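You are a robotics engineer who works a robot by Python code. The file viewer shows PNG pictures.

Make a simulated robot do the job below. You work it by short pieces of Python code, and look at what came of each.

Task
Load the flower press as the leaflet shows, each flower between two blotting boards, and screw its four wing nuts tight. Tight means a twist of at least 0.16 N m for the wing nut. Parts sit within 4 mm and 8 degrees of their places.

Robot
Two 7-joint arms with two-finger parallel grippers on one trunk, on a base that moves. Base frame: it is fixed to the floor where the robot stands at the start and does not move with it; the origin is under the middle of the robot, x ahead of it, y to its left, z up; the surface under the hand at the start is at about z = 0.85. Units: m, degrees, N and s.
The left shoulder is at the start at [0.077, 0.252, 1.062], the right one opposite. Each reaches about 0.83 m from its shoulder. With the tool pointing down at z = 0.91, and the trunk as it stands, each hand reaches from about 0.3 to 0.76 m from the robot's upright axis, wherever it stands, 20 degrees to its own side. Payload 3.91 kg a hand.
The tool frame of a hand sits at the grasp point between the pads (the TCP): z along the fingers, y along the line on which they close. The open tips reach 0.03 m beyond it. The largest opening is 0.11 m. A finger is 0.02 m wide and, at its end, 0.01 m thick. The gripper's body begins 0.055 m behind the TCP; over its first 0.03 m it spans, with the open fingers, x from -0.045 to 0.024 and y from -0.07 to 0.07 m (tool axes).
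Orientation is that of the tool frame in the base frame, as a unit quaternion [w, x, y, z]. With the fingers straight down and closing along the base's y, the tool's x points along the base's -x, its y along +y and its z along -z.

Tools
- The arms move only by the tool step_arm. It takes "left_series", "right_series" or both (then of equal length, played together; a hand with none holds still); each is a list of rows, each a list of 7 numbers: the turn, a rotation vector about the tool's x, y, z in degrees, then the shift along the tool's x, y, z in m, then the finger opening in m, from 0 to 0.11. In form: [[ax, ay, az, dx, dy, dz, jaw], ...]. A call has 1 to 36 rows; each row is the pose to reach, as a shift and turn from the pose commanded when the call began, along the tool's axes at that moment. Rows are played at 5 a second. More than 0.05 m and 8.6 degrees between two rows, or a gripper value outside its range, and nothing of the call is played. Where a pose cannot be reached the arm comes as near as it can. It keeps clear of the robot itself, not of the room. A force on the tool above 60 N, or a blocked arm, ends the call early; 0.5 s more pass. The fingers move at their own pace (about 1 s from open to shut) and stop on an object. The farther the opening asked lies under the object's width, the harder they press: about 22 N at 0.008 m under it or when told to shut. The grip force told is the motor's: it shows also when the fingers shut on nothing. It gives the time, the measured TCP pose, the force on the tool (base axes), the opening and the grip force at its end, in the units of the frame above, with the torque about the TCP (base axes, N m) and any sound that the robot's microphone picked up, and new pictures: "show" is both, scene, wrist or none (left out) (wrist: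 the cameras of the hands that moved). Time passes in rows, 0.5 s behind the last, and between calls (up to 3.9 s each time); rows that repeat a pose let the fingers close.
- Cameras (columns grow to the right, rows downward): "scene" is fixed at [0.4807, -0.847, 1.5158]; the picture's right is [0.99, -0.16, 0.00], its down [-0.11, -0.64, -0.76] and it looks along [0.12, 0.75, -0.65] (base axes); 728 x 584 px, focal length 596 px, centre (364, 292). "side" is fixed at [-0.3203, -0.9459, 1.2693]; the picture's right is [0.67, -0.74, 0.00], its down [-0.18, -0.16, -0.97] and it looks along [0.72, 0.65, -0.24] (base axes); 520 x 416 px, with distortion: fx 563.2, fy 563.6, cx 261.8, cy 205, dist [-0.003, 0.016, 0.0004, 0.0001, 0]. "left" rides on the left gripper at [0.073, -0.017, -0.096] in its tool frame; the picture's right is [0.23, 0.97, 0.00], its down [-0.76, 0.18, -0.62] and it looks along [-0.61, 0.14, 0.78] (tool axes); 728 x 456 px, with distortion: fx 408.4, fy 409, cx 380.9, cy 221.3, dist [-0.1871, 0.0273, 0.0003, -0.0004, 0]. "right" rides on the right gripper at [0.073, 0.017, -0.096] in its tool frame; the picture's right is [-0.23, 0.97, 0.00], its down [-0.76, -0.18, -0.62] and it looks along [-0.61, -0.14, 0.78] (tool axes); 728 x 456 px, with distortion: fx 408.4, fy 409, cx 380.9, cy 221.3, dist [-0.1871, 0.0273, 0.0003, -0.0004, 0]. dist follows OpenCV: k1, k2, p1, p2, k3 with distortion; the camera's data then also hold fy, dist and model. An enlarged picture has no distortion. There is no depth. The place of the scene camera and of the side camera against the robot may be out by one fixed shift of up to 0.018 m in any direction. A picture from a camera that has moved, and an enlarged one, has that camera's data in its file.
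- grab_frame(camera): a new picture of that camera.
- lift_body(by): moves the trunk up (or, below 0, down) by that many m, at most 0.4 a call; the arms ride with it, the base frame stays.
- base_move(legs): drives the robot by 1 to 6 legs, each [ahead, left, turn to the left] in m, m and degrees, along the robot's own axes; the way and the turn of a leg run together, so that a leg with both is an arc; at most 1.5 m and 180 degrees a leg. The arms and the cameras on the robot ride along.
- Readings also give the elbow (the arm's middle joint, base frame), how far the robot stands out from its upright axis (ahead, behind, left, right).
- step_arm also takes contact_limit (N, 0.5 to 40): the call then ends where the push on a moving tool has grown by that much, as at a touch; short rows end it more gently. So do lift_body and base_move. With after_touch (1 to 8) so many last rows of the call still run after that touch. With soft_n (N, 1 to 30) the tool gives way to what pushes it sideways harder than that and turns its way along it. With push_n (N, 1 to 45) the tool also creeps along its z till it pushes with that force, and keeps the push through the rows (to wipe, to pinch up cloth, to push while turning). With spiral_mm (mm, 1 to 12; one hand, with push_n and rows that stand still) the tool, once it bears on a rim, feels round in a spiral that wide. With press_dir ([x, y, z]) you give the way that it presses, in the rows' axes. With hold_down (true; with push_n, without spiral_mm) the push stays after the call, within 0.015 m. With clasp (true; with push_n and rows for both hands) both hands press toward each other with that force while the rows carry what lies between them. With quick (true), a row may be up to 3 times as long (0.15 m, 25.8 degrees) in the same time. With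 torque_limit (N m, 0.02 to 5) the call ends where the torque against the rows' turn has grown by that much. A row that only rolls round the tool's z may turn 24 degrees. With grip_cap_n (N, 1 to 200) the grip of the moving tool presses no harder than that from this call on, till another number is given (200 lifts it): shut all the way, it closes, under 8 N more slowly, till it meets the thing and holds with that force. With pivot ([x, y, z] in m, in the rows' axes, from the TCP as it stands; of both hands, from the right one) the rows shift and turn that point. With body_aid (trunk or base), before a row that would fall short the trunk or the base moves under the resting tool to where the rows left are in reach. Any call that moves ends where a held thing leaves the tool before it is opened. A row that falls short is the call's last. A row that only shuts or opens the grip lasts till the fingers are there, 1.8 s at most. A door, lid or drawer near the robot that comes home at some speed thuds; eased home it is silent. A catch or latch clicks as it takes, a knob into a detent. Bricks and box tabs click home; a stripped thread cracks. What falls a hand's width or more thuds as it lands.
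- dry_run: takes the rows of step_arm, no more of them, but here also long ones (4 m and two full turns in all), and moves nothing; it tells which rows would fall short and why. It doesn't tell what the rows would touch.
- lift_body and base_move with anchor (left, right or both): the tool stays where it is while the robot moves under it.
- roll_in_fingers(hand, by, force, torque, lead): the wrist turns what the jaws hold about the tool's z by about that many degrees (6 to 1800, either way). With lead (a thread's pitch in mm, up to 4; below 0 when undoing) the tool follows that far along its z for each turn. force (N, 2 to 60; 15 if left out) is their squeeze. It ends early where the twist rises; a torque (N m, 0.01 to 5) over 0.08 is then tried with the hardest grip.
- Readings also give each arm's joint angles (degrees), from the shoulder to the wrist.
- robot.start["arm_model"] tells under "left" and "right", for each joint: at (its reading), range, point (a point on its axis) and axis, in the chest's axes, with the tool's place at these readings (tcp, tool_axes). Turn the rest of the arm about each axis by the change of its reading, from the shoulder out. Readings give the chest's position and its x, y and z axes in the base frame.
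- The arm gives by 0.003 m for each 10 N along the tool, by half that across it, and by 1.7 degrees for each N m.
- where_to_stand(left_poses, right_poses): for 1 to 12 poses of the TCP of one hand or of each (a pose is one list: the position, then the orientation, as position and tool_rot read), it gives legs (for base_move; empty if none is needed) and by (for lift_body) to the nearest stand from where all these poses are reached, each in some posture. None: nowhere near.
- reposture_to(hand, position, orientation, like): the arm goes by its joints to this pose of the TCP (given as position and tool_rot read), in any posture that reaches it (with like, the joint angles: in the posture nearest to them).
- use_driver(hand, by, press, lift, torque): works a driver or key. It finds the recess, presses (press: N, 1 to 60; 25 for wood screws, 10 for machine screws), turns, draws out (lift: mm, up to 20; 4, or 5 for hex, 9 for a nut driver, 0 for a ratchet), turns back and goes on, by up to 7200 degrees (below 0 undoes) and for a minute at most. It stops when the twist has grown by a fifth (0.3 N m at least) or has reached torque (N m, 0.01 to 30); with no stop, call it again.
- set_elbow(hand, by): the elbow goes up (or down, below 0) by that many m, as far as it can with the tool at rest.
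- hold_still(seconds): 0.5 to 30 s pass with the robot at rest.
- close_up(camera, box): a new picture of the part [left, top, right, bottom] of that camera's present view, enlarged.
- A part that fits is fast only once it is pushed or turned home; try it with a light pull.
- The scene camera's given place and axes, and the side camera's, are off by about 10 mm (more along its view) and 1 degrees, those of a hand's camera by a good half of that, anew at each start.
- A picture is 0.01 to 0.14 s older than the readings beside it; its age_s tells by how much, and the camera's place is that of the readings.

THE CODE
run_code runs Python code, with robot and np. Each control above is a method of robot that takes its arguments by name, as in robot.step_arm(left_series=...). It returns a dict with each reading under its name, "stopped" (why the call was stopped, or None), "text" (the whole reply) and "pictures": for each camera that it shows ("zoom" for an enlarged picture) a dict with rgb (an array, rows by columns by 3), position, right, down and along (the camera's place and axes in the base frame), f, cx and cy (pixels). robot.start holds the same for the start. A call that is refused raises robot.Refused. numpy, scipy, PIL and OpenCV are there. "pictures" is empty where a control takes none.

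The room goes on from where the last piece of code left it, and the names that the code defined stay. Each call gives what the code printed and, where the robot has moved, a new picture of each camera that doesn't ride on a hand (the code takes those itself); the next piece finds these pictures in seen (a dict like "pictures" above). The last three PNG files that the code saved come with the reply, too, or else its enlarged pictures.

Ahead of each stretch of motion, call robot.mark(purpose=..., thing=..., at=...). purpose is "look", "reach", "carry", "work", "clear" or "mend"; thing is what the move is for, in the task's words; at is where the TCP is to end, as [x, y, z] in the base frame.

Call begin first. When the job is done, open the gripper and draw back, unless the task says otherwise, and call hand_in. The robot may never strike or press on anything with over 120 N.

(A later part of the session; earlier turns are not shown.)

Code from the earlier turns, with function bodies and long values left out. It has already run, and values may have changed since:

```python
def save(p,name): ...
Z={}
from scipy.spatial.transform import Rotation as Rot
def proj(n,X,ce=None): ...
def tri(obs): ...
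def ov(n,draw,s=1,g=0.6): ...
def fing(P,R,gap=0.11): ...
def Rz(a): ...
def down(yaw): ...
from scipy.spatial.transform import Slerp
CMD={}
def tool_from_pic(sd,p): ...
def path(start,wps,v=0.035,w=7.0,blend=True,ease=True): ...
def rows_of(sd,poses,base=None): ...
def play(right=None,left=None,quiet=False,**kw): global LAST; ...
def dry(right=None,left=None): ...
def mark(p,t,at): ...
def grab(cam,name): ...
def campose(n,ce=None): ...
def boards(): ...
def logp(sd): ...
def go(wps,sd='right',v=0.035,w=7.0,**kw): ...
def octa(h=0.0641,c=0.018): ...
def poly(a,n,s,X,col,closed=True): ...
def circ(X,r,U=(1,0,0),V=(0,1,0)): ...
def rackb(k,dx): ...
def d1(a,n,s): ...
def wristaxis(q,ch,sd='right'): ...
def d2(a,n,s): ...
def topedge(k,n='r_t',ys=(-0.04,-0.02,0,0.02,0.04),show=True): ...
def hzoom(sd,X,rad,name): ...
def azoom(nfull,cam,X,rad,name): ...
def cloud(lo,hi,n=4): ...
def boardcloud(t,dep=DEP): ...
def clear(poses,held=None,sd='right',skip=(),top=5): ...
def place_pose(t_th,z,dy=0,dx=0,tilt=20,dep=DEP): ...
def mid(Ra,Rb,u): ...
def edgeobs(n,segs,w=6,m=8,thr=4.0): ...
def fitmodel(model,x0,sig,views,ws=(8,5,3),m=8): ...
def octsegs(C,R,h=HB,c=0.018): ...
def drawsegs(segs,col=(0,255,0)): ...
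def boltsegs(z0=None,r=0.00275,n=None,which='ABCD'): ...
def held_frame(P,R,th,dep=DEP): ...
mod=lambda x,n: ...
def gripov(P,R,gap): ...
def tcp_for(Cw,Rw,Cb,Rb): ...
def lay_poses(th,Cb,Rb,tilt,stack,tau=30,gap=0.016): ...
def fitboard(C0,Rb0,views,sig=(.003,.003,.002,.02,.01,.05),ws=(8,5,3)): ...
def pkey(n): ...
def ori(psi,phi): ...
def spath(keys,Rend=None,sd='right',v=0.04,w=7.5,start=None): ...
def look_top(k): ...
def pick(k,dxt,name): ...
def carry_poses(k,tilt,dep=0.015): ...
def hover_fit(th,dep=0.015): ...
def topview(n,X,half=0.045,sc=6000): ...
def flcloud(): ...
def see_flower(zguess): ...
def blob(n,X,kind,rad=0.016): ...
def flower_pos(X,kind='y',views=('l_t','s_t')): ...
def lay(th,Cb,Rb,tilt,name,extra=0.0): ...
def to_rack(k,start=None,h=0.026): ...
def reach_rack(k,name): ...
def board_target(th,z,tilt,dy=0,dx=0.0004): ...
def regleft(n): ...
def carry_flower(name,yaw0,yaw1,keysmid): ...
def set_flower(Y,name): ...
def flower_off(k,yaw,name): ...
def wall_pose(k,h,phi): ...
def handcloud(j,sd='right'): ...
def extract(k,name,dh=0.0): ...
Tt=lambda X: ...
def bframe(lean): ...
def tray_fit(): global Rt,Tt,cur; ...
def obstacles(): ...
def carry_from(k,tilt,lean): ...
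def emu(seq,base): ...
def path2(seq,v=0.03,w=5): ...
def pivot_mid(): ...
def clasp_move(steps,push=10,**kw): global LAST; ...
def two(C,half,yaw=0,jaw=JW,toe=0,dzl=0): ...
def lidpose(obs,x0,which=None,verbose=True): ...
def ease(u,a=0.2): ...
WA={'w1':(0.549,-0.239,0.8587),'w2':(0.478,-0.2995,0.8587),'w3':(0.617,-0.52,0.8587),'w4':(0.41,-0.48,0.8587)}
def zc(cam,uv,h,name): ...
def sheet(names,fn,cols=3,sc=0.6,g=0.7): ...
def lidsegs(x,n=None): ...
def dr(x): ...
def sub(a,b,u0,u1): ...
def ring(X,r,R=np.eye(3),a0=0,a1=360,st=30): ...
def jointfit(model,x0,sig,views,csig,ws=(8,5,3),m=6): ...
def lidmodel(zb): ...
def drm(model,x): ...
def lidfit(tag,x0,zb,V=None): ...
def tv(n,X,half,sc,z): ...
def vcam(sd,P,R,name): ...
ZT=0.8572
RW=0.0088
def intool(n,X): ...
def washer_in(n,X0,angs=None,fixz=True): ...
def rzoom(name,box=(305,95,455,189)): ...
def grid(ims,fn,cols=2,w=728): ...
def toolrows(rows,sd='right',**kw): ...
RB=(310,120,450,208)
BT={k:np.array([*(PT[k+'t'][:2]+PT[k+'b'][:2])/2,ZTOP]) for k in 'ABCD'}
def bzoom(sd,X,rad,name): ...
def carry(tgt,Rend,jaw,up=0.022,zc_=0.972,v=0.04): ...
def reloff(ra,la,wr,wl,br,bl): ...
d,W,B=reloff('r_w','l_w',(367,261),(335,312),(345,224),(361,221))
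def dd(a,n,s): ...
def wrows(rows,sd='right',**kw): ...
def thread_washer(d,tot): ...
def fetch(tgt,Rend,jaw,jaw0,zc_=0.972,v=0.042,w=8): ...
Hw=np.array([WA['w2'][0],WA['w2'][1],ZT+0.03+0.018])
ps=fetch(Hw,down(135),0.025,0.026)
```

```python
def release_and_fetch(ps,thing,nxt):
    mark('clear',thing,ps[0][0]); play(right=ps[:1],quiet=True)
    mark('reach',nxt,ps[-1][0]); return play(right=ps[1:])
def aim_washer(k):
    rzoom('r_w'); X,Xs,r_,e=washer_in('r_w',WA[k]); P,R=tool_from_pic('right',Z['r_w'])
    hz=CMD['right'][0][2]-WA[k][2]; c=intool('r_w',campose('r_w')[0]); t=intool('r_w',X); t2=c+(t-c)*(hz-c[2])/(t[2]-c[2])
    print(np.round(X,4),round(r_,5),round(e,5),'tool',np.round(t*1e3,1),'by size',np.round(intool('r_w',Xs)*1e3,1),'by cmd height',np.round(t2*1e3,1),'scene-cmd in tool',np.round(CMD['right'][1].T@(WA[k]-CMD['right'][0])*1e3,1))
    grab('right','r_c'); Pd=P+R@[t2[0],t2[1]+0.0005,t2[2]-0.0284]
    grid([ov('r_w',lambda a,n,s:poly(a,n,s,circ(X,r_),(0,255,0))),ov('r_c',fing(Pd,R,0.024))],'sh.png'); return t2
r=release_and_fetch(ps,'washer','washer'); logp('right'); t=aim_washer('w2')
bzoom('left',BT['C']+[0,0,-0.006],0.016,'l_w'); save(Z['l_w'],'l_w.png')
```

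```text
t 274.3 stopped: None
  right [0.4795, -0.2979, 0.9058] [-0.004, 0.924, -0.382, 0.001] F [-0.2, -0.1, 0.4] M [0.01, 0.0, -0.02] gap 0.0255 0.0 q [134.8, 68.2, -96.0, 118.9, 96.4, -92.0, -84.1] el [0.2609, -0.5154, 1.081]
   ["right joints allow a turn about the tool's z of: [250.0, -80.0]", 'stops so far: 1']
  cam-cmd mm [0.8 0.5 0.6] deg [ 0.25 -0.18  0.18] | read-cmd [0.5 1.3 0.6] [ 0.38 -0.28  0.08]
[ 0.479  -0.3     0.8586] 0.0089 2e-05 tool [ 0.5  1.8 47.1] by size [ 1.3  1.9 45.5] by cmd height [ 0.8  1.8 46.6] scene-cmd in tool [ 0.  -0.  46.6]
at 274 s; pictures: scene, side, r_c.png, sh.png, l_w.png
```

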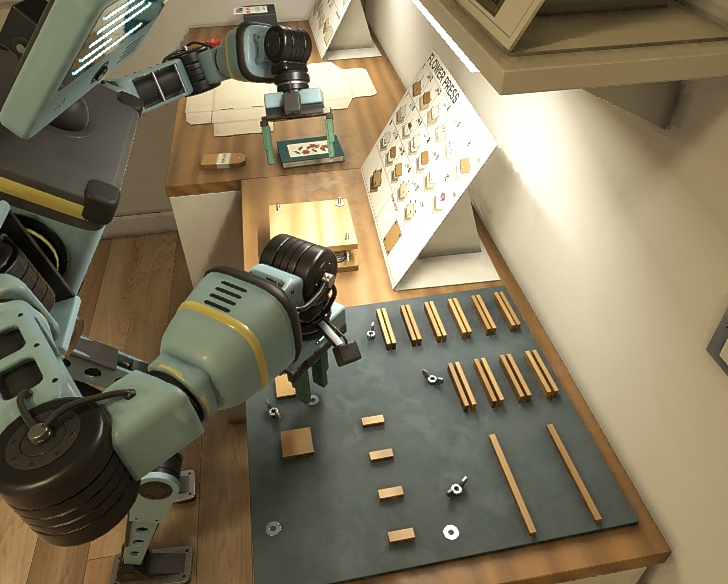

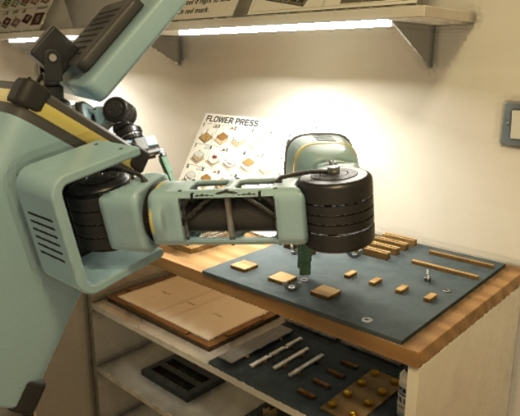

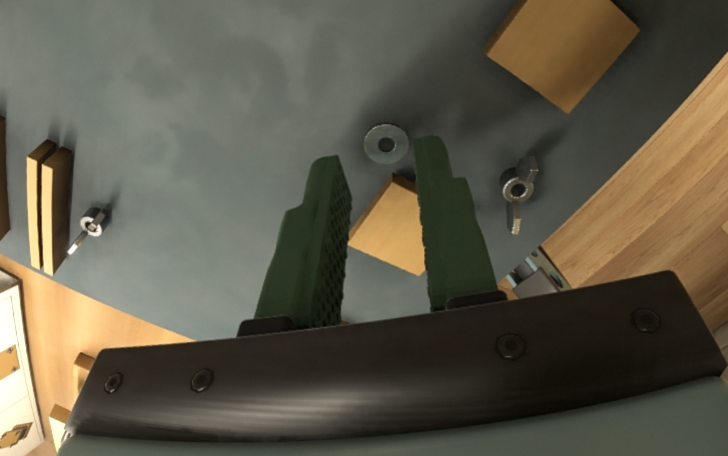

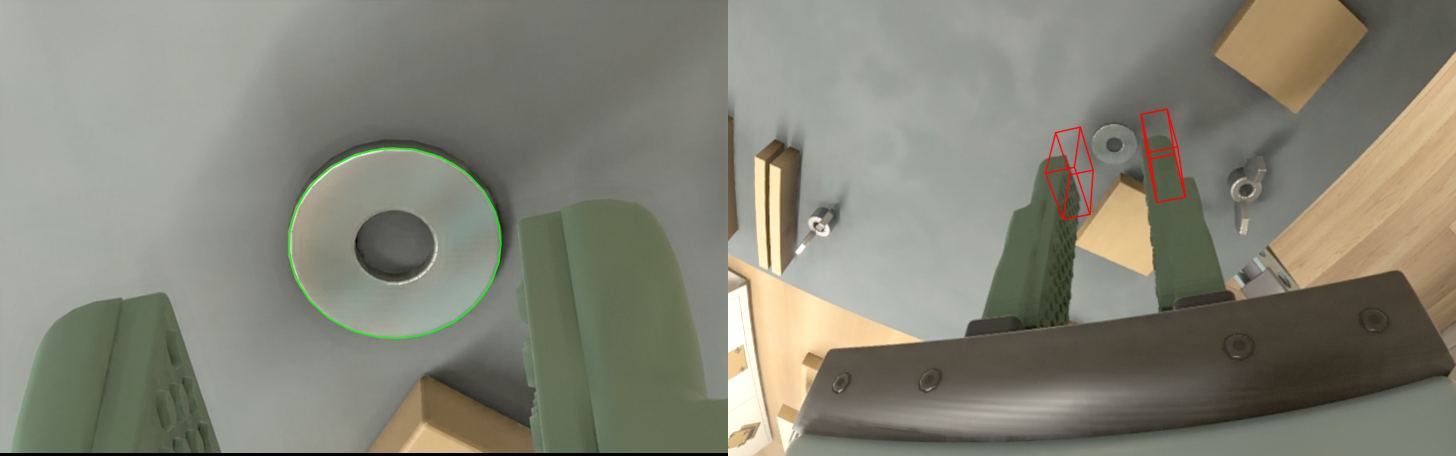

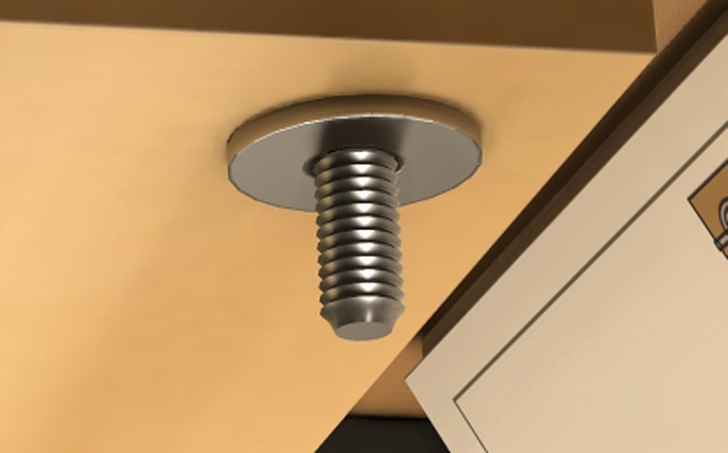

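```python
def pick_washer(k,dx,dy,h):
    P0,R0,_=CMD['right']
    zs=[0.004,0.009,h-0.0055,h-0.003,h-0.0015,h-0.0005]+[h+0.0003+0.0007*i for i in range(6)]
    mark('reach','washer',[WA[k][0],WA[k][1],ZT+0.03])
    r=toolrows([(dx*min(1,z/0.009),dy*min(1,z/0.009),z,0.025) for z in zs],contact_limit=3)
    if not r['stopped']: print('no touch'); return r
    Pn=P0+R0@[dx,dy,0]; Pn[2]=ZT+0.0303; CMD['right']=[Pn,R0,0.025]
    if 'row' in r['stopped'] and int(r['stopped'].split('row ')[1].split(' ')[0])<6: print('early touch'); return r
    r=toolrows([(0,0,0.0006,0.020),(0,0,0.0006,0.008)],grip_cap_n=10)
    rzoom('r_w',RB); P,R=tool_from_pic('right',Z['r_w']); X,Xs,r_,e=washer_in('r_w',P+R@[0,0,0.0284],angs=list(range(0,360,5))); print(round(r_,5),round(e,5),'tool',np.round(intool('r_w',X)*1e3,1)); return r
r=pick_washer('w2',0.0010,0.0022,0.0186)
```

```text
t 276.6 stopped: stopped in row 9 (right hand): the force on the tool changed by as much as was asked; the commanded pose now lies on the row's line, as far along as the tool got
  right [0.4784, -0.3008, 0.8872] [-0.002, 0.924, -0.382, 0.001] F [0.6, -0.3, 1.0] M [0.01, 0.0, -0.01] gap 0.0255 0.0 q [132.6, 68.8, -96.6, 119.3, 94.2, -90.2, -84.4] el [0.2607, -0.5205, 1.0725]
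   ["right joints allow a turn about the tool's z of: [250.0, -80.0]", 'stops so far: 1', "stopped in row 9 (right hand): the force on the tool changed by as much as was asked; the commanded pose now lies on the row's line, as far along as the tool got"]
t 277.9 stopped: None
  right [0.4781, -0.301, 0.8871] [-0.001, 0.924, -0.382, 0.001] F [-1.2, -2.5, 3.3] M [-0.06, 0.07, 0.02] gap 0.0166 8.4 q [132.6, 68.7, -96.6, 119.3, 94.2, -90.4, -84.2] el [0.2607, -0.5205, 1.0725]
   ["right joints allow a turn about the tool's z of: [250.0, -80.0]", 'stops so far: 1']
0.00881 5e-05 tool [-0.6 -0.5 28.4]
at 278 s; pictures: scene, side, r_w.png
```

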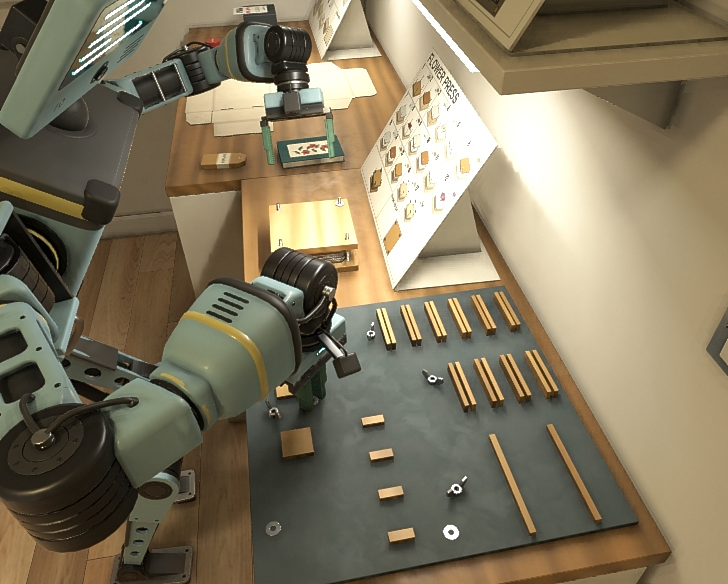

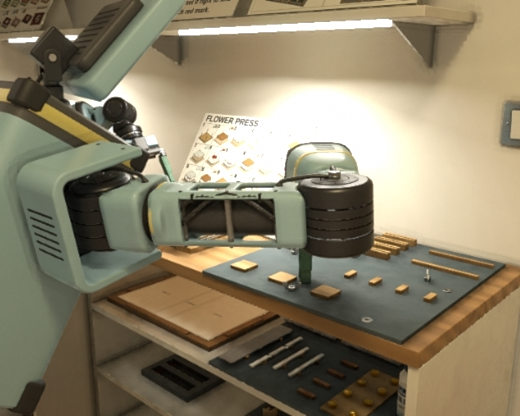

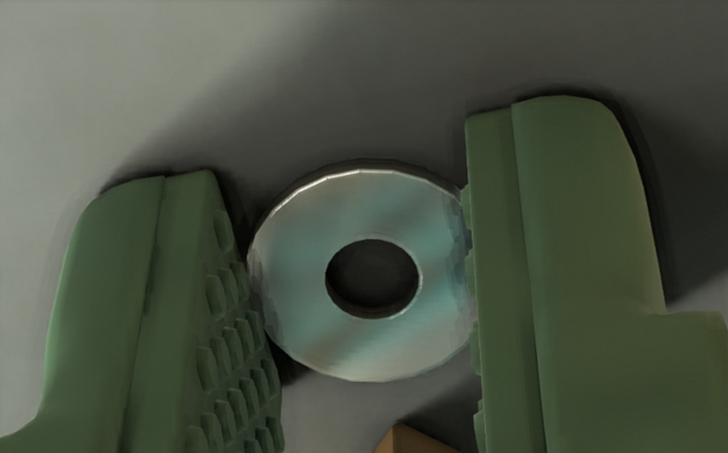

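```python
def to_bolt(b,off=(0,0),yaw=90):
    T=BT[b]+[off[0],off[1],0.0345]; ps=carry(T,down(yaw),0.008); r=robot.dry_run(right_series=rows_of('right',ps))
    if 'every row' not in r['text']: print(r['text']); return
    mark('carry','washer',T); r=play(right=ps)
    rzoom('r_w',RB); bzoom('left',BT[b]+[0,0,0.002],0.016,'l_w'); save(Z['l_w'],'l_w.png')
to_bolt('D',(0,-0.001))
```

```text
t 281.5 stopped: None
  right [0.4608, 0.1225, 0.9597] [0.0, -0.707, 0.707, 0.001] F [0.2, 0.1, -0.2] M [-0.03, 0.02, -0.05] gap 0.0165 8.2 q [141.6, -0.8, -93.5, 88.9, 108.9, -86.8, -1.0] el [0.4295, -0.1831, 1.1555]
   ["right joints allow a turn about the tool's z of: [190.0, -170.0]", 'stops so far: 1']
at 281 s; pictures: scene, side, r_w.png, l_w.png
```

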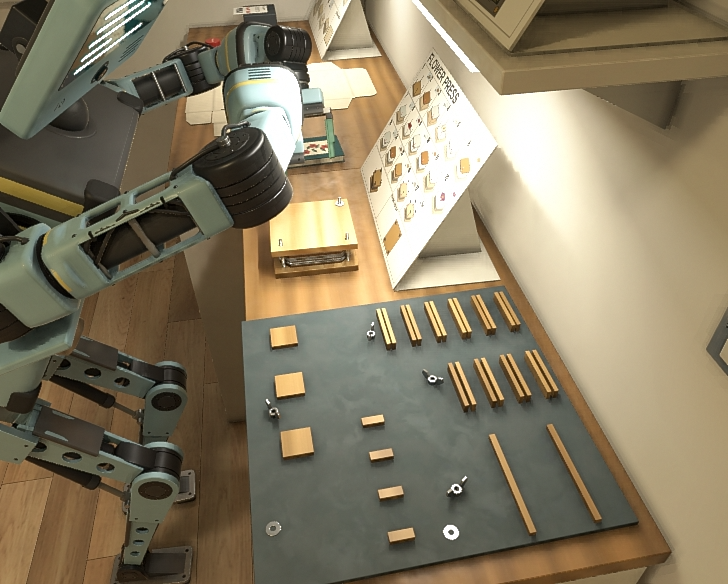

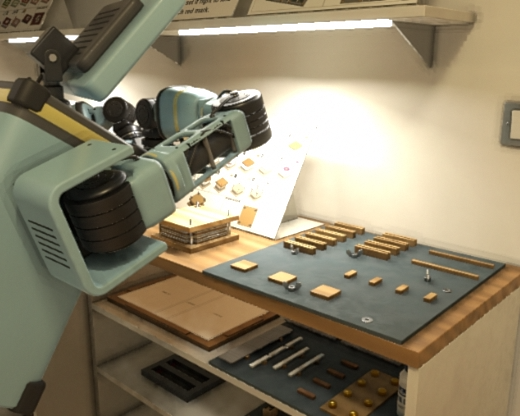

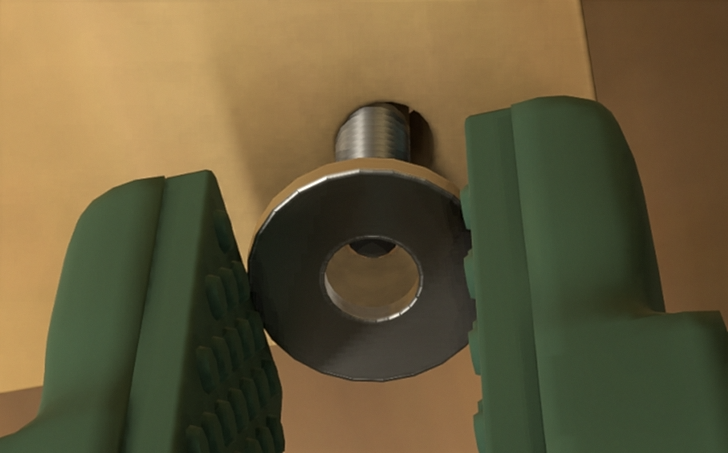

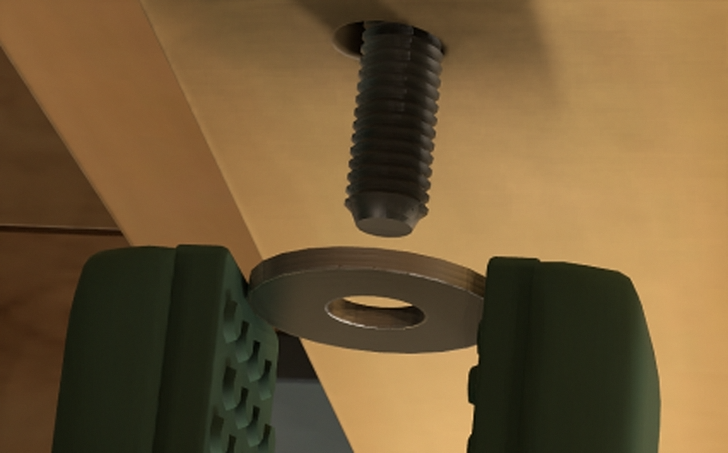

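```python
d,W,B=reloff('r_w','l_w',(372,279),(375.5,312),(372,234),(384,227))
if np.abs(d[:2]).max()<0.003:
    mark('carry','washer',BT['D']+[0,0,0.017]); r=thread_washer(d,0.0133)
    rzoom('r_w',RB); bzoom('left',BT['D']+[0,0,-0.006],0.016,'l_w'); save(Z['l_w'],'l_w.png'); print(CMD['right'][0]-BT['D'])
```

```text
washer [0.461  0.1213 0.9309] bolt [0.461  0.1214 0.9245] bolt-washer mm [ 0.02  0.14 -6.35] | res [2.  0.2] [2.2 0.3] | washer in tool [ 0.  -0.1 27.3]
t 283.8 stopped: None
  right [0.4584, 0.1214, 0.942] [-0.001, -0.707, 0.707, 0.001] F [0.5, 0.1, -1.2] M [0.0, -0.02, -0.05] gap 0.0165 8.8 q [139.9, -0.8, -94.6, 89.8, 107.3, -85.4, -0.3] el [0.4302, -0.1833, 1.1485]
   ["right joints allow a turn about the tool's z of: [190.0, -170.0]", 'stops so far: 1']
[ 0.     -0.0009  0.0165]
at 284 s; pictures: scene, side, r_w.png, l_w.png
```

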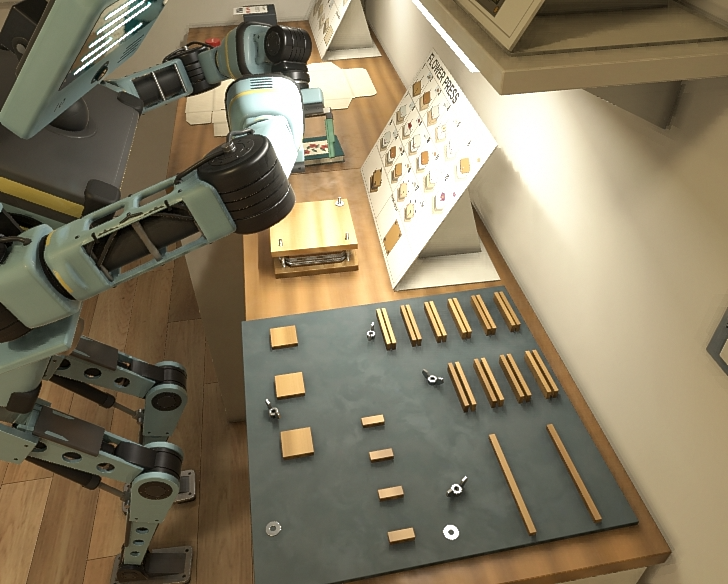

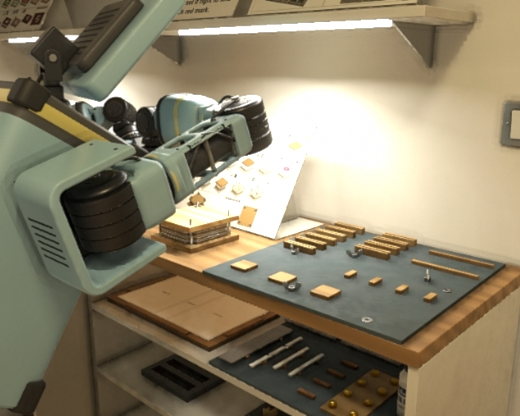

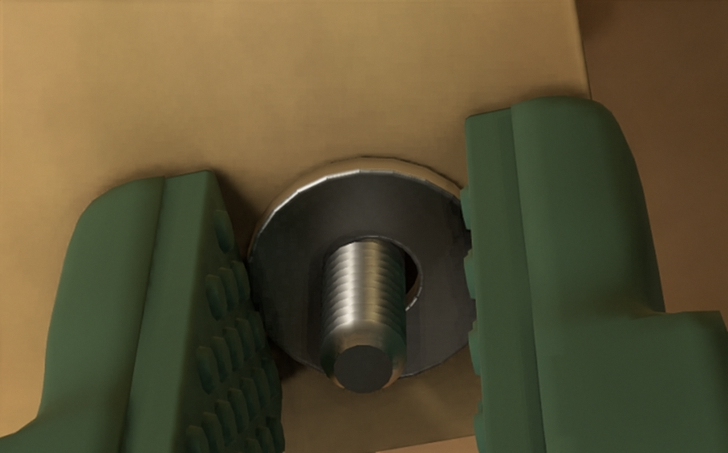

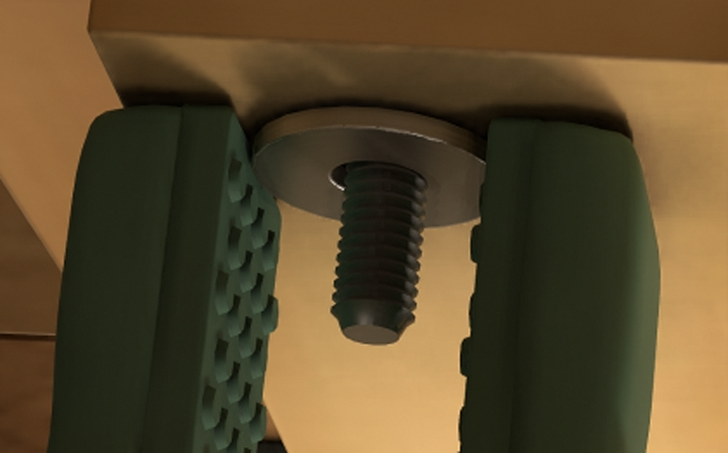

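```python
Hw=np.array([WA['w4'][0],WA['w4'][1],ZT+0.03+0.018])
ps=fetch(Hw,down(90),0.025,0.026,v=0.045); r=dry(right=ps); clear(ps[3:])
if 'every row' in r['text']:
    r=release_and_fetch(ps,'washer','washer'); logp('right'); t=aim_washer('w4')
    bzoom('left',BT['D']+[0,0,-0.006],0.016,'l_w'); save(Z['l_w'],'l_w.png')
```

```text
every row is in reach
  clear: [(('fing', 'stuff'), 1, 14), (('fing', 'boltD'), 17, 0), (('fing', 'mat'), 18, 14), (('fing', 'boltA'), 19, 2), (('fing', 'table'), 24, 14)]
t 288.2 stopped: None
  right [0.4152, -0.4799, 0.9038] [0.002, -0.707, 0.707, 0.0] F [-0.1, 0.6, -0.5] M [0.03, 0.0, 0.03] gap 0.0253 0.0 q [133.2, 94.4, -91.9, 113.6, 92.8, -97.8, -70.2] el [0.1189, -0.5558, 1.0529]
   ["right joints allow a turn about the tool's z of: [240.0, -100.0]", 'stops so far: 1']
  cam-cmd mm [ 2.8  0.1 -0.2] deg [ 0.19 -0.03 -0.  ] | read-cmd [ 1.1  1.2 -1.4] [ 0.16 -0.16  0.  ]
[ 0.416  -0.482   0.8586] 0.00875 3e-05 tool [ 1.1  1.  46.3] by size [ 0.7  0.9 47.2] by cmd height [ 1.   1.  46.6] scene-cmd in tool [ 0.   0.  46.6]
at 288 s; pictures: scene, side, r_c.png, sh.png, l_w.png
```

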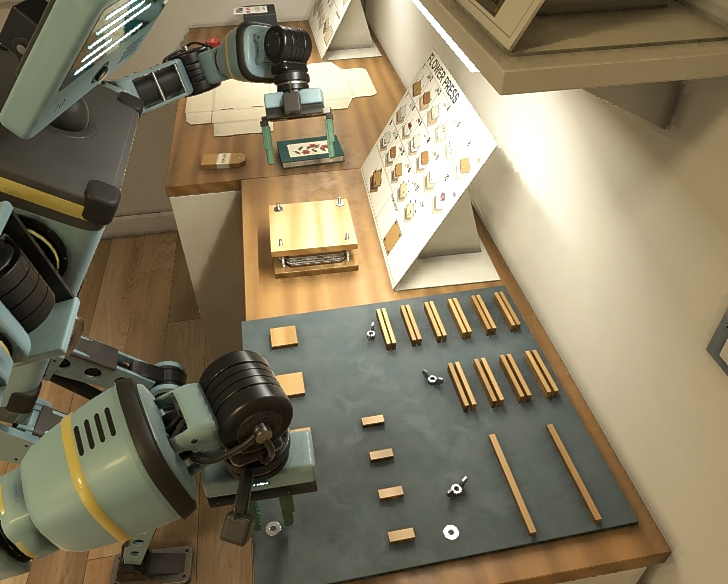

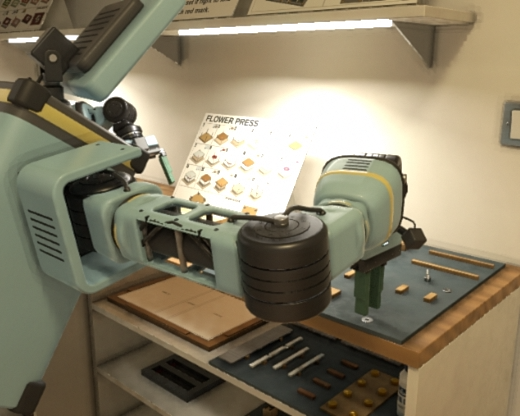

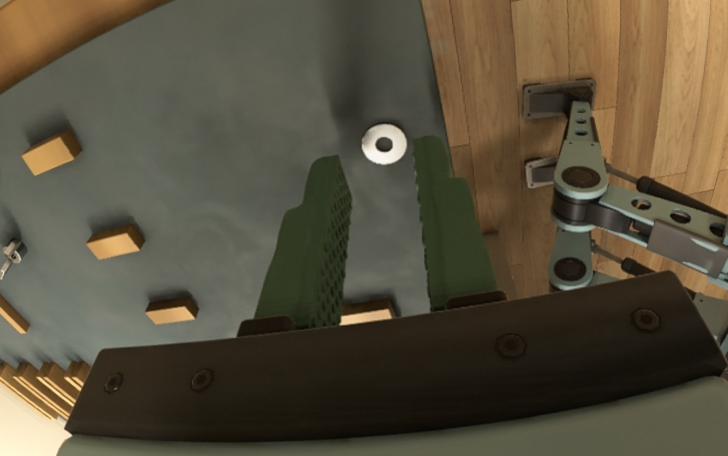

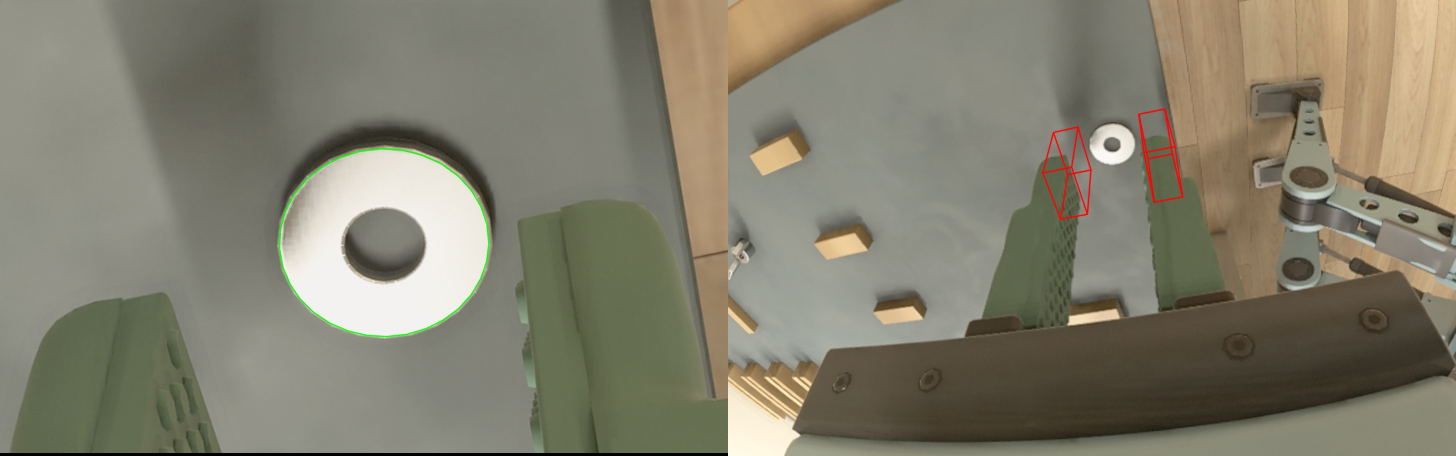

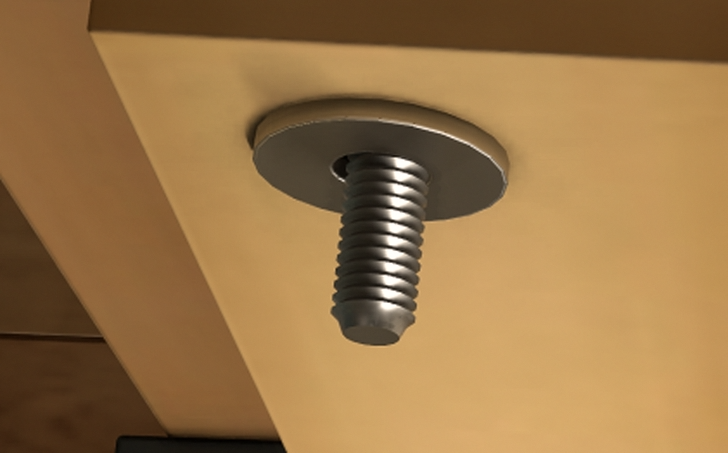

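```python
r=pick_washer('w4',0.0007,0.0014,0.0182)
if 0.0155<r['right_finger_gap']<0.018 and r['right_finger_force']>5: to_bolt('A',(0,-0.0005))
```

```text
t 290.5 stopped: stopped in row 9 (right hand): the force on the tool changed by as much as was asked; the commanded pose now lies on the row's line, as far along as the tool got
  right [0.4145, -0.4821, 0.8873] [0.001, -0.707, 0.707, 0.0] F [0.0, -0.3, 0.4] M [0.0, 0.01, 0.01] gap 0.0253 0.0 q [131.2, 95.0, -93.0, 114.1, 91.6, -95.0, -70.4] el [0.1181, -0.5561, 1.0503]
   ["right joints allow a turn about the tool's z of: [240.0, -100.0]", 'stops so far: 1', "stopped in row 9 (right hand): the force on the tool changed by as much as was asked; the commanded pose now lies on the row's line, as far along as the tool got"]
t 291.5 stopped: None
  right [0.4142, -0.482, 0.8872] [0.0, 0.707, -0.707, 0.001] F [-2.0, 0.3, 3.1] M [-0.03, 0.13, -0.01] gap 0.0162 6.7 q [131.1, 94.9, -93.0, 114.0, 91.5, -95.1, -70.4] el [0.1181, -0.5561, 1.0503]
   ["right joints allow a turn about the tool's z of: [240.0, -100.0]", 'stops so far: 1']
0.00881 6e-05 tool [ 0.2 -0.5 28.4]
t 295.2 stopped: None
  right [0.4593, 0.0072, 0.9581] [0.0, 0.707, -0.707, 0.001] F [0.2, -0.2, -0.5] M [0.01, -0.02, 0.0] gap 0.0161 9.0 q [136.3, 19.0, -88.0, 107.8, 104.1, -92.2, -0.3] el [0.4276, -0.3002, 1.1277]
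   ["right joints allow a turn about the tool's z of: [190.0, -170.0]", 'stops so far: 1']
at 295 s; pictures: scene, side, r_w.png, l_w.png
```

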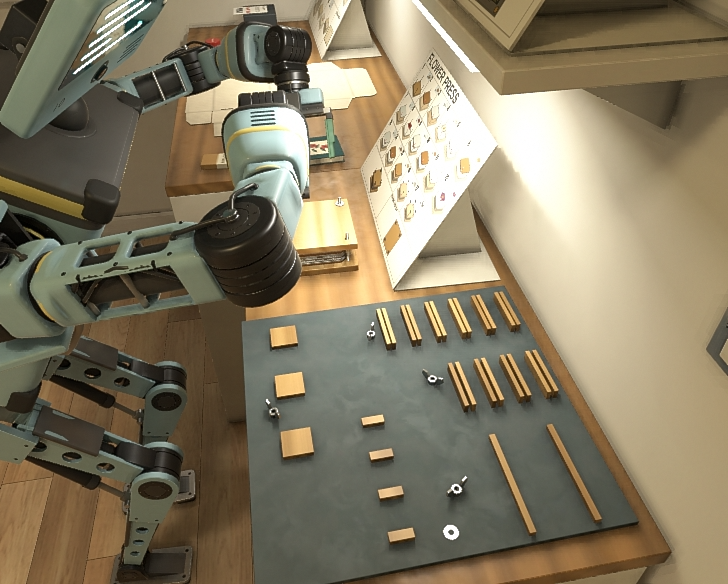

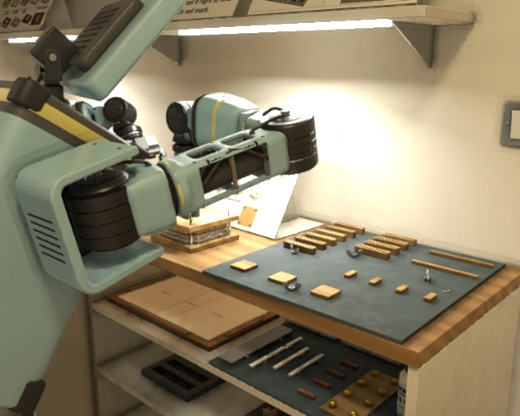

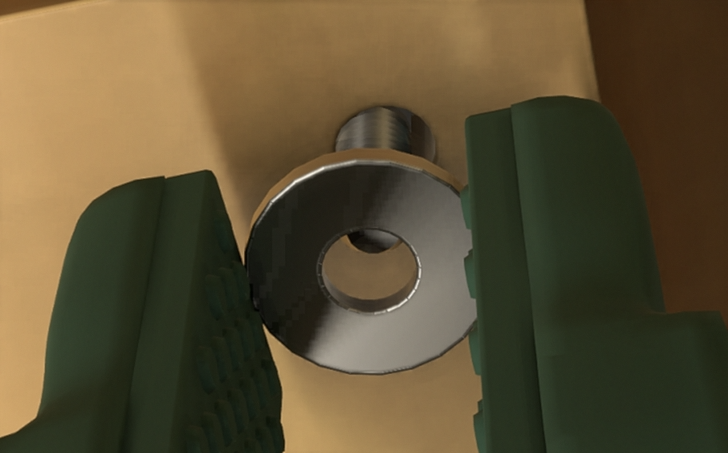

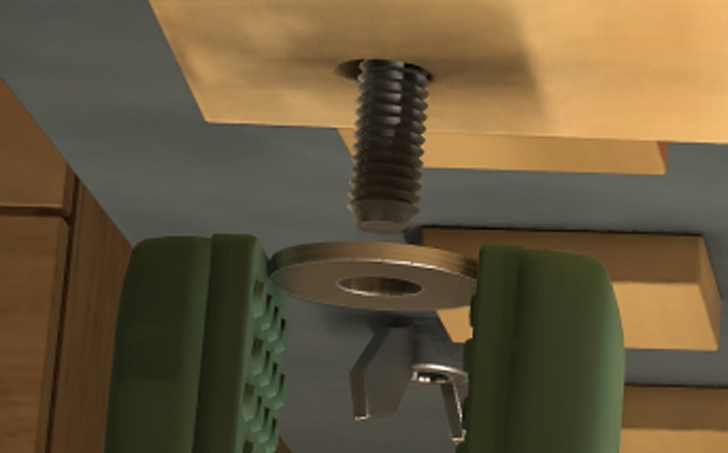

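```python
d,W,B=reloff('r_w','l_w',(369,270),(379.5,286),(373,230),(381,227))
if np.abs(d[:2]).max()<0.003:
    mark('carry','washer',BT['A']+[0,0,0.017]); r=thread_washer(d,0.0133)
    rzoom('r_w',RB); bzoom('left',BT['A']+[0,0,-0.006],0.016,'l_w'); save(Z['l_w'],'l_w.png'); print(CMD['right'][0]-BT['A'])
```

```text
washer [0.46   0.0062 0.9297] bolt [0.4597 0.006  0.9248] bolt-washer mm [-0.31 -0.21 -4.98] | res [10.7  1.4] [10.7  1.3] | washer in tool [ 0.6  0.6 27.4]
t 297.6 stopped: None
  right [0.4577, 0.0052, 0.9417] [0.0, 0.707, -0.707, 0.001] F [0.4, 0.6, -0.4] M [-0.03, -0.02, 0.02] gap 0.0161 8.5 q [136.1, 19.3, -90.1, 108.8, 103.2, -90.1, -0.1] el [0.423, -0.3012, 1.1237]
   ["right joints allow a turn about the tool's z of: [190.0, -170.0]", 'stops so far: 1']
[-0.0003 -0.0007  0.0178]
at 298 s; pictures: scene, side, r_w.png, l_w.png
```

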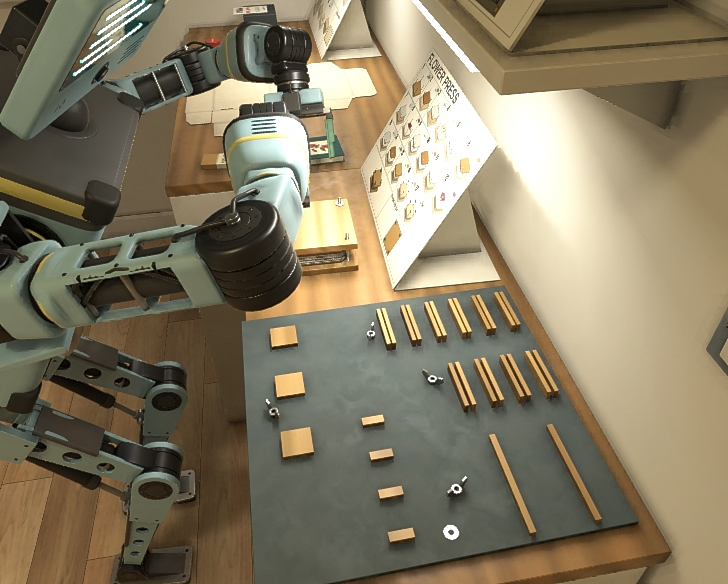

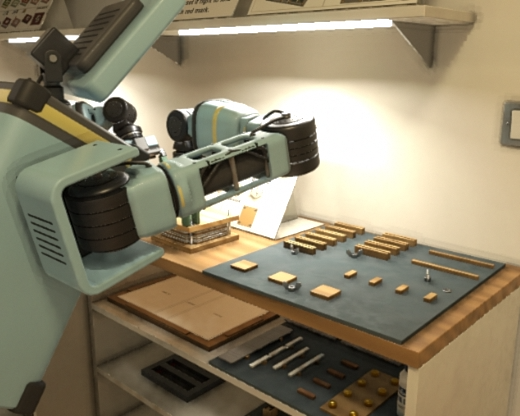

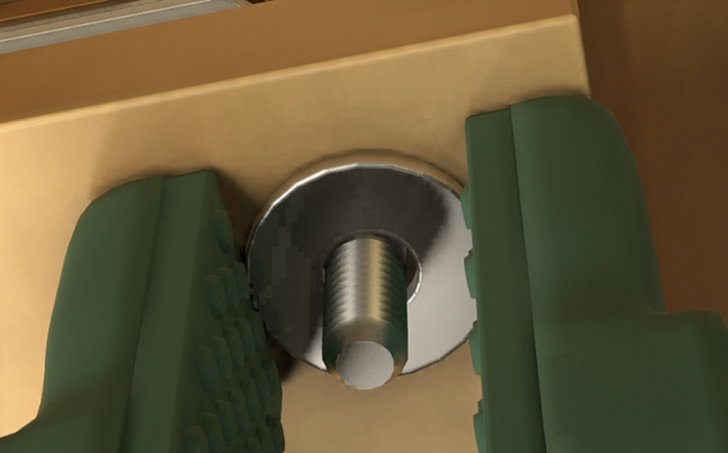

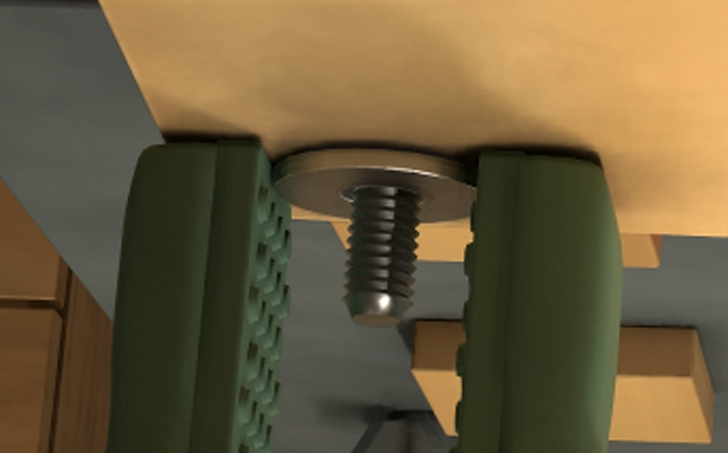

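```python
Hw=np.array([WA['w3'][0],WA['w3'][1],ZT+0.03+0.018])
ps=fetch(Hw,down(90),0.025,0.026,v=0.045); r=dry(right=ps); clear(ps[3:]); print(np.round([p[0] for p in ps[-4:]],3))
if 'every row' in r['text']:
    r=release_and_fetch(ps,'washer','washer'); logp('right'); t=aim_washer('w3')
    bzoom('left',BT['A']+[0,0,-0.006],0.016,'l_w'); save(Z['l_w'],'l_w.png')
```

```text
every row is in reach
  clear: [(('fing', 'stuff'), 1, 13), (('fing', 'boltA'), 16, 0), (('fing', 'mat'), 18, 13), (('fing', 'table'), 24, 13), (('fing', 'lid'), 26, 13)]
[[ 0.589 -0.425  0.933]
 [ 0.602 -0.467  0.928]
 [ 0.614 -0.506  0.917]
 [ 0.619 -0.521  0.905]]
t 302.0 stopped: None
  right [0.6196, -0.5186, 0.9051] [-0.001, 0.707, -0.707, 0.0] F [0.8, -0.8, 0.9] M [0.04, 0.01, 0.04] gap 0.0254 0.0 q [128.5, 58.1, -91.4, 57.1, 90.8, -94.5, -90.7] el [0.3114, -0.4852, 1.0712]
   ["right joints allow a turn about the tool's z of: [260.0, -80.0]", 'stops so far: 1']
  cam-cmd mm [1.5 0.7 0.3] deg [0.03 0.07 0.1 ] | read-cmd [ 1.   2.5 -0.1] [ 0.08 -0.08  0.  ]
[ 0.6195 -0.5219  0.8586] 0.00872 2e-05 tool [ 1.5  0.5 46.9] by size [ 0.8  0.3 48.2] by cmd height [ 1.7  0.5 46.6] scene-cmd in tool [ 0.   0.  46.6]
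at 302 s; pictures: scene, side, r_c.png, sh.png, l_w.png
```

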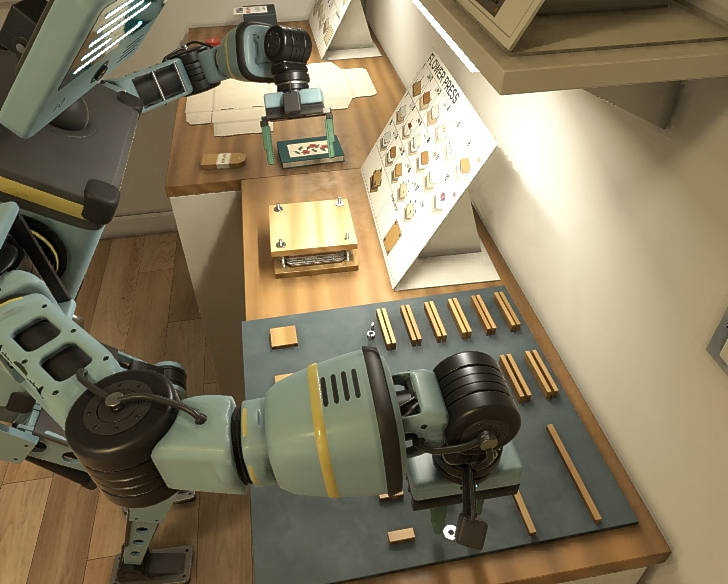

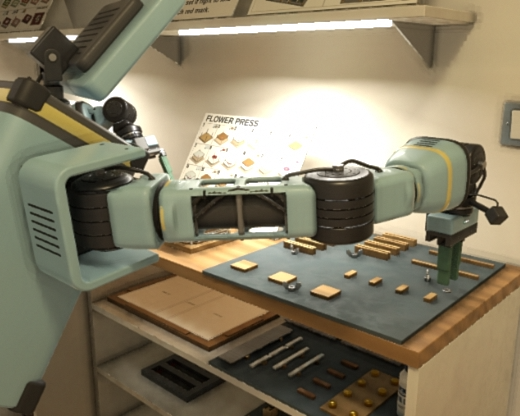

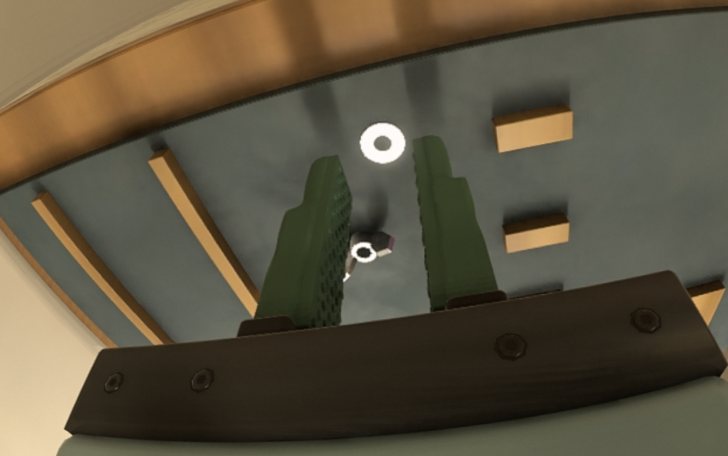

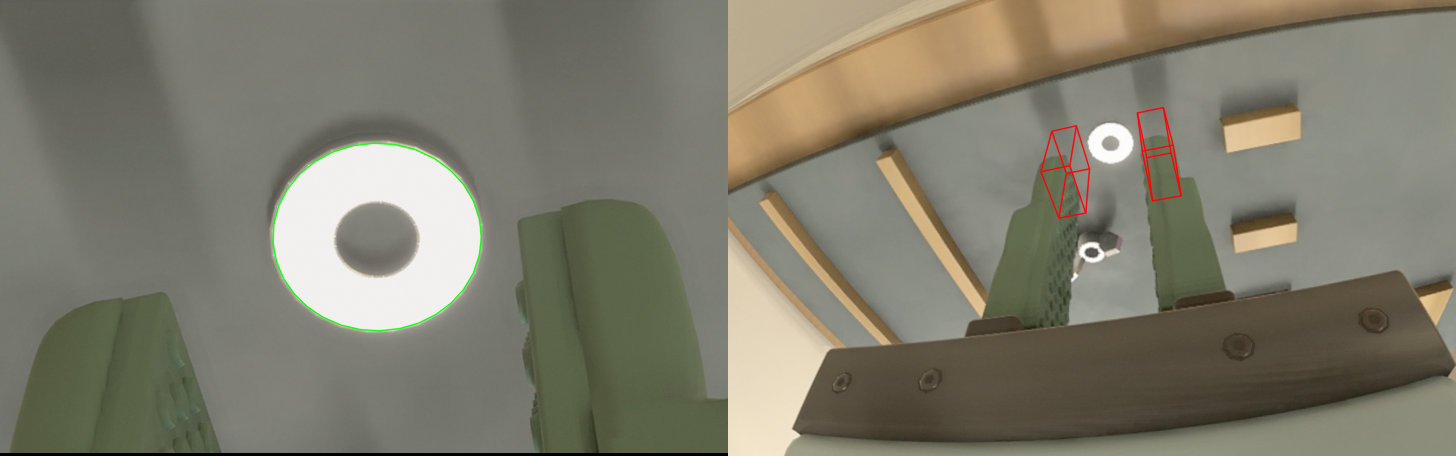

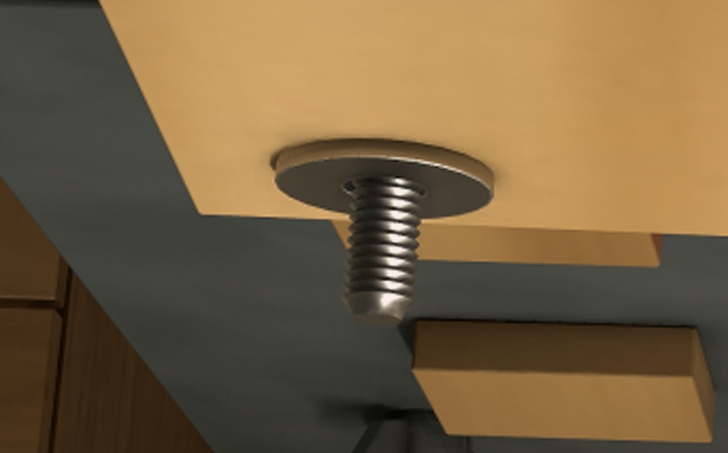

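```python
r=pick_washer('w3',0.0011,0.0009,0.0185)
carry.__defaults__=(0.032,0.972,0.042)
if 0.0155<r['right_finger_gap']<0.018 and r['right_finger_force']>5: to_bolt('B',(0,-0.0007))
```

```text
t 304.4 stopped: stopped in row 9 (right hand): the force on the tool changed by as much as was asked; the commanded pose now lies on the row's line, as far along as the tool got
  right [0.6194, -0.5213, 0.8884] [0.0, 0.707, -0.707, 0.001] F [-0.1, -0.8, 0.3] M [0.03, -0.02, 0.02] gap 0.0254 0.0 q [126.4, 58.6, -91.1, 57.7, 90.6, -92.6, -90.5] el [0.309, -0.4892, 1.0626]
   ["right joints allow a turn about the tool's z of: [260.0, -80.0]", 'stops so far: 1', "stopped in row 9 (right hand): the force on the tool changed by as much as was asked; the commanded pose now lies on the row's line, as far along as the tool got"]
t 305.6 stopped: None
  right [0.6192, -0.5212, 0.8884] [-0.001, 0.707, -0.707, 0.001] F [0.5, -1.1, 2.7] M [-0.01, 0.04, 0.0] gap 0.0164 8.3 q [126.4, 58.7, -91.1, 57.9, 90.5, -92.5, -90.4] el [0.309, -0.4892, 1.0626]
   ["right joints allow a turn about the tool's z of: [260.0, -80.0]", 'stops so far: 1']
0.00877 8e-05 tool [ 2.1 -0.4 28.4]
t 309.5 stopped: None
  right [0.5745, 0.0036, 0.959] [-0.001, 0.707, -0.707, 0.001] F [0.2, -0.3, 0.4] M [-0.01, 0.03, -0.01] gap 0.0164 8.9 q [132.6, 13.7, -87.5, 81.8, 98.8, -96.1, -20.9] el [0.4379, -0.2681, 1.1078]
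   ["right joints allow a turn about the tool's z of: [220.0, -150.0]", 'stops so far: 1']
at 310 s; pictures: scene, side, r_w.png, l_w.png
```

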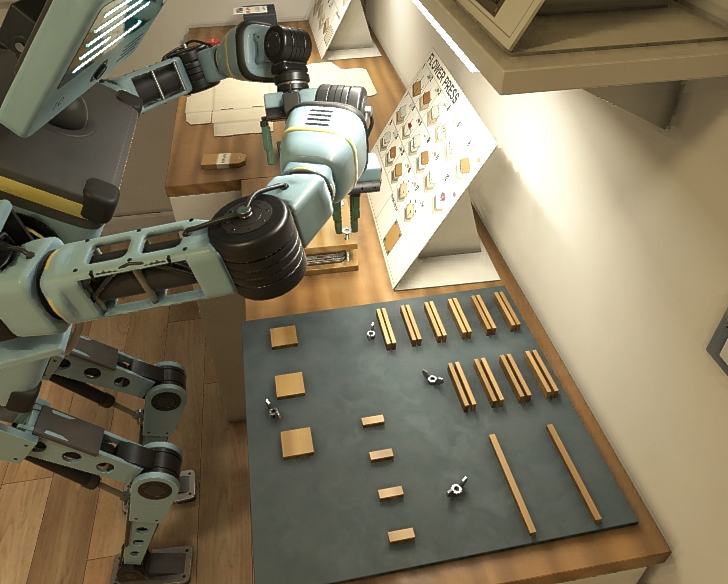

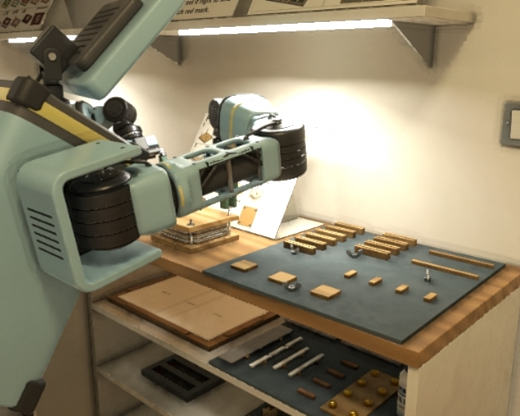

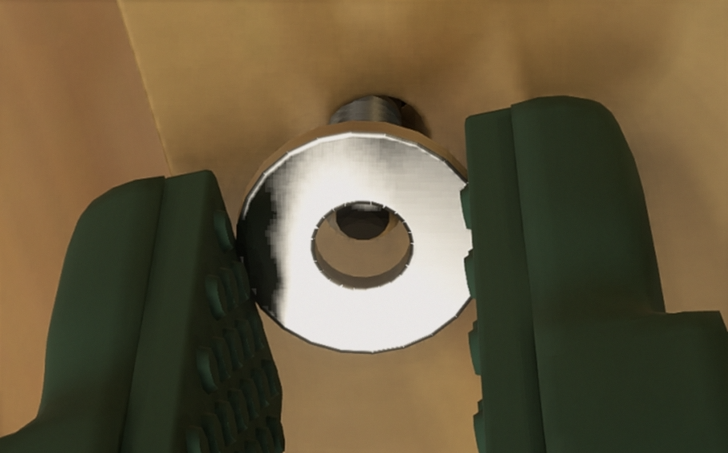

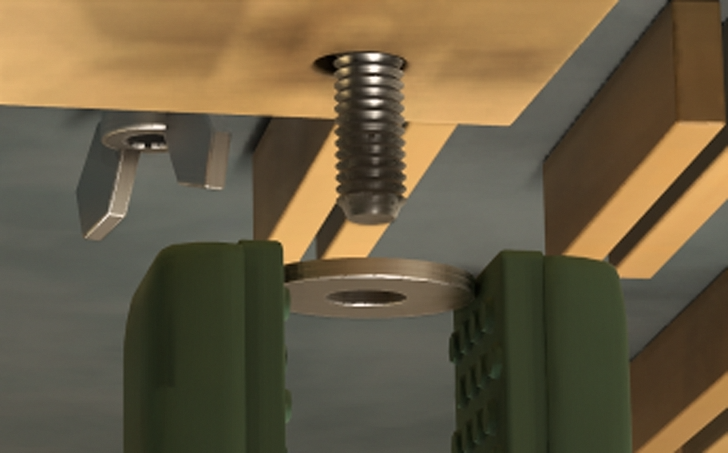

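```python
d,W,B=reloff('r_w','l_w',(362,245),(367,297),(362,217),(371,218))
if np.abs(d[:2]).max()<0.003:
    mark('carry','washer',BT['B']+[0,0,0.017]); r=thread_washer(d,0.0130)
    rzoom('r_w',RB); bzoom('left',BT['B']+[0,0,-0.006],0.016,'l_w'); save(Z['l_w'],'l_w.png'); print(CMD['right'][0]-BT['B'])
```

```text
washer [0.5752 0.0009 0.9305] bolt [0.5755 0.0023 0.9241] bolt-washer mm [ 0.29  1.43 -6.41] | res [13.1  3. ] [14.5  3.2] | washer in tool [ 2.7  0.7 28.1]
t 311.8 stopped: None
  right [0.5747, 0.0062, 0.9419] [-0.001, 0.707, -0.707, 0.001] F [0.7, 0.2, 0.2] M [0.02, 0.02, 0.03] gap 0.0164 8.7 q [131.0, 13.8, -88.1, 82.3, 97.3, -94.8, -20.6] el [0.4399, -0.2686, 1.1007]
   ["right joints allow a turn about the tool's z of: [220.0, -150.0]", 'stops so far: 1']
[0.0003 0.0007 0.0167]
at 312 s; pictures: scene, side, r_w.png, l_w.png
```

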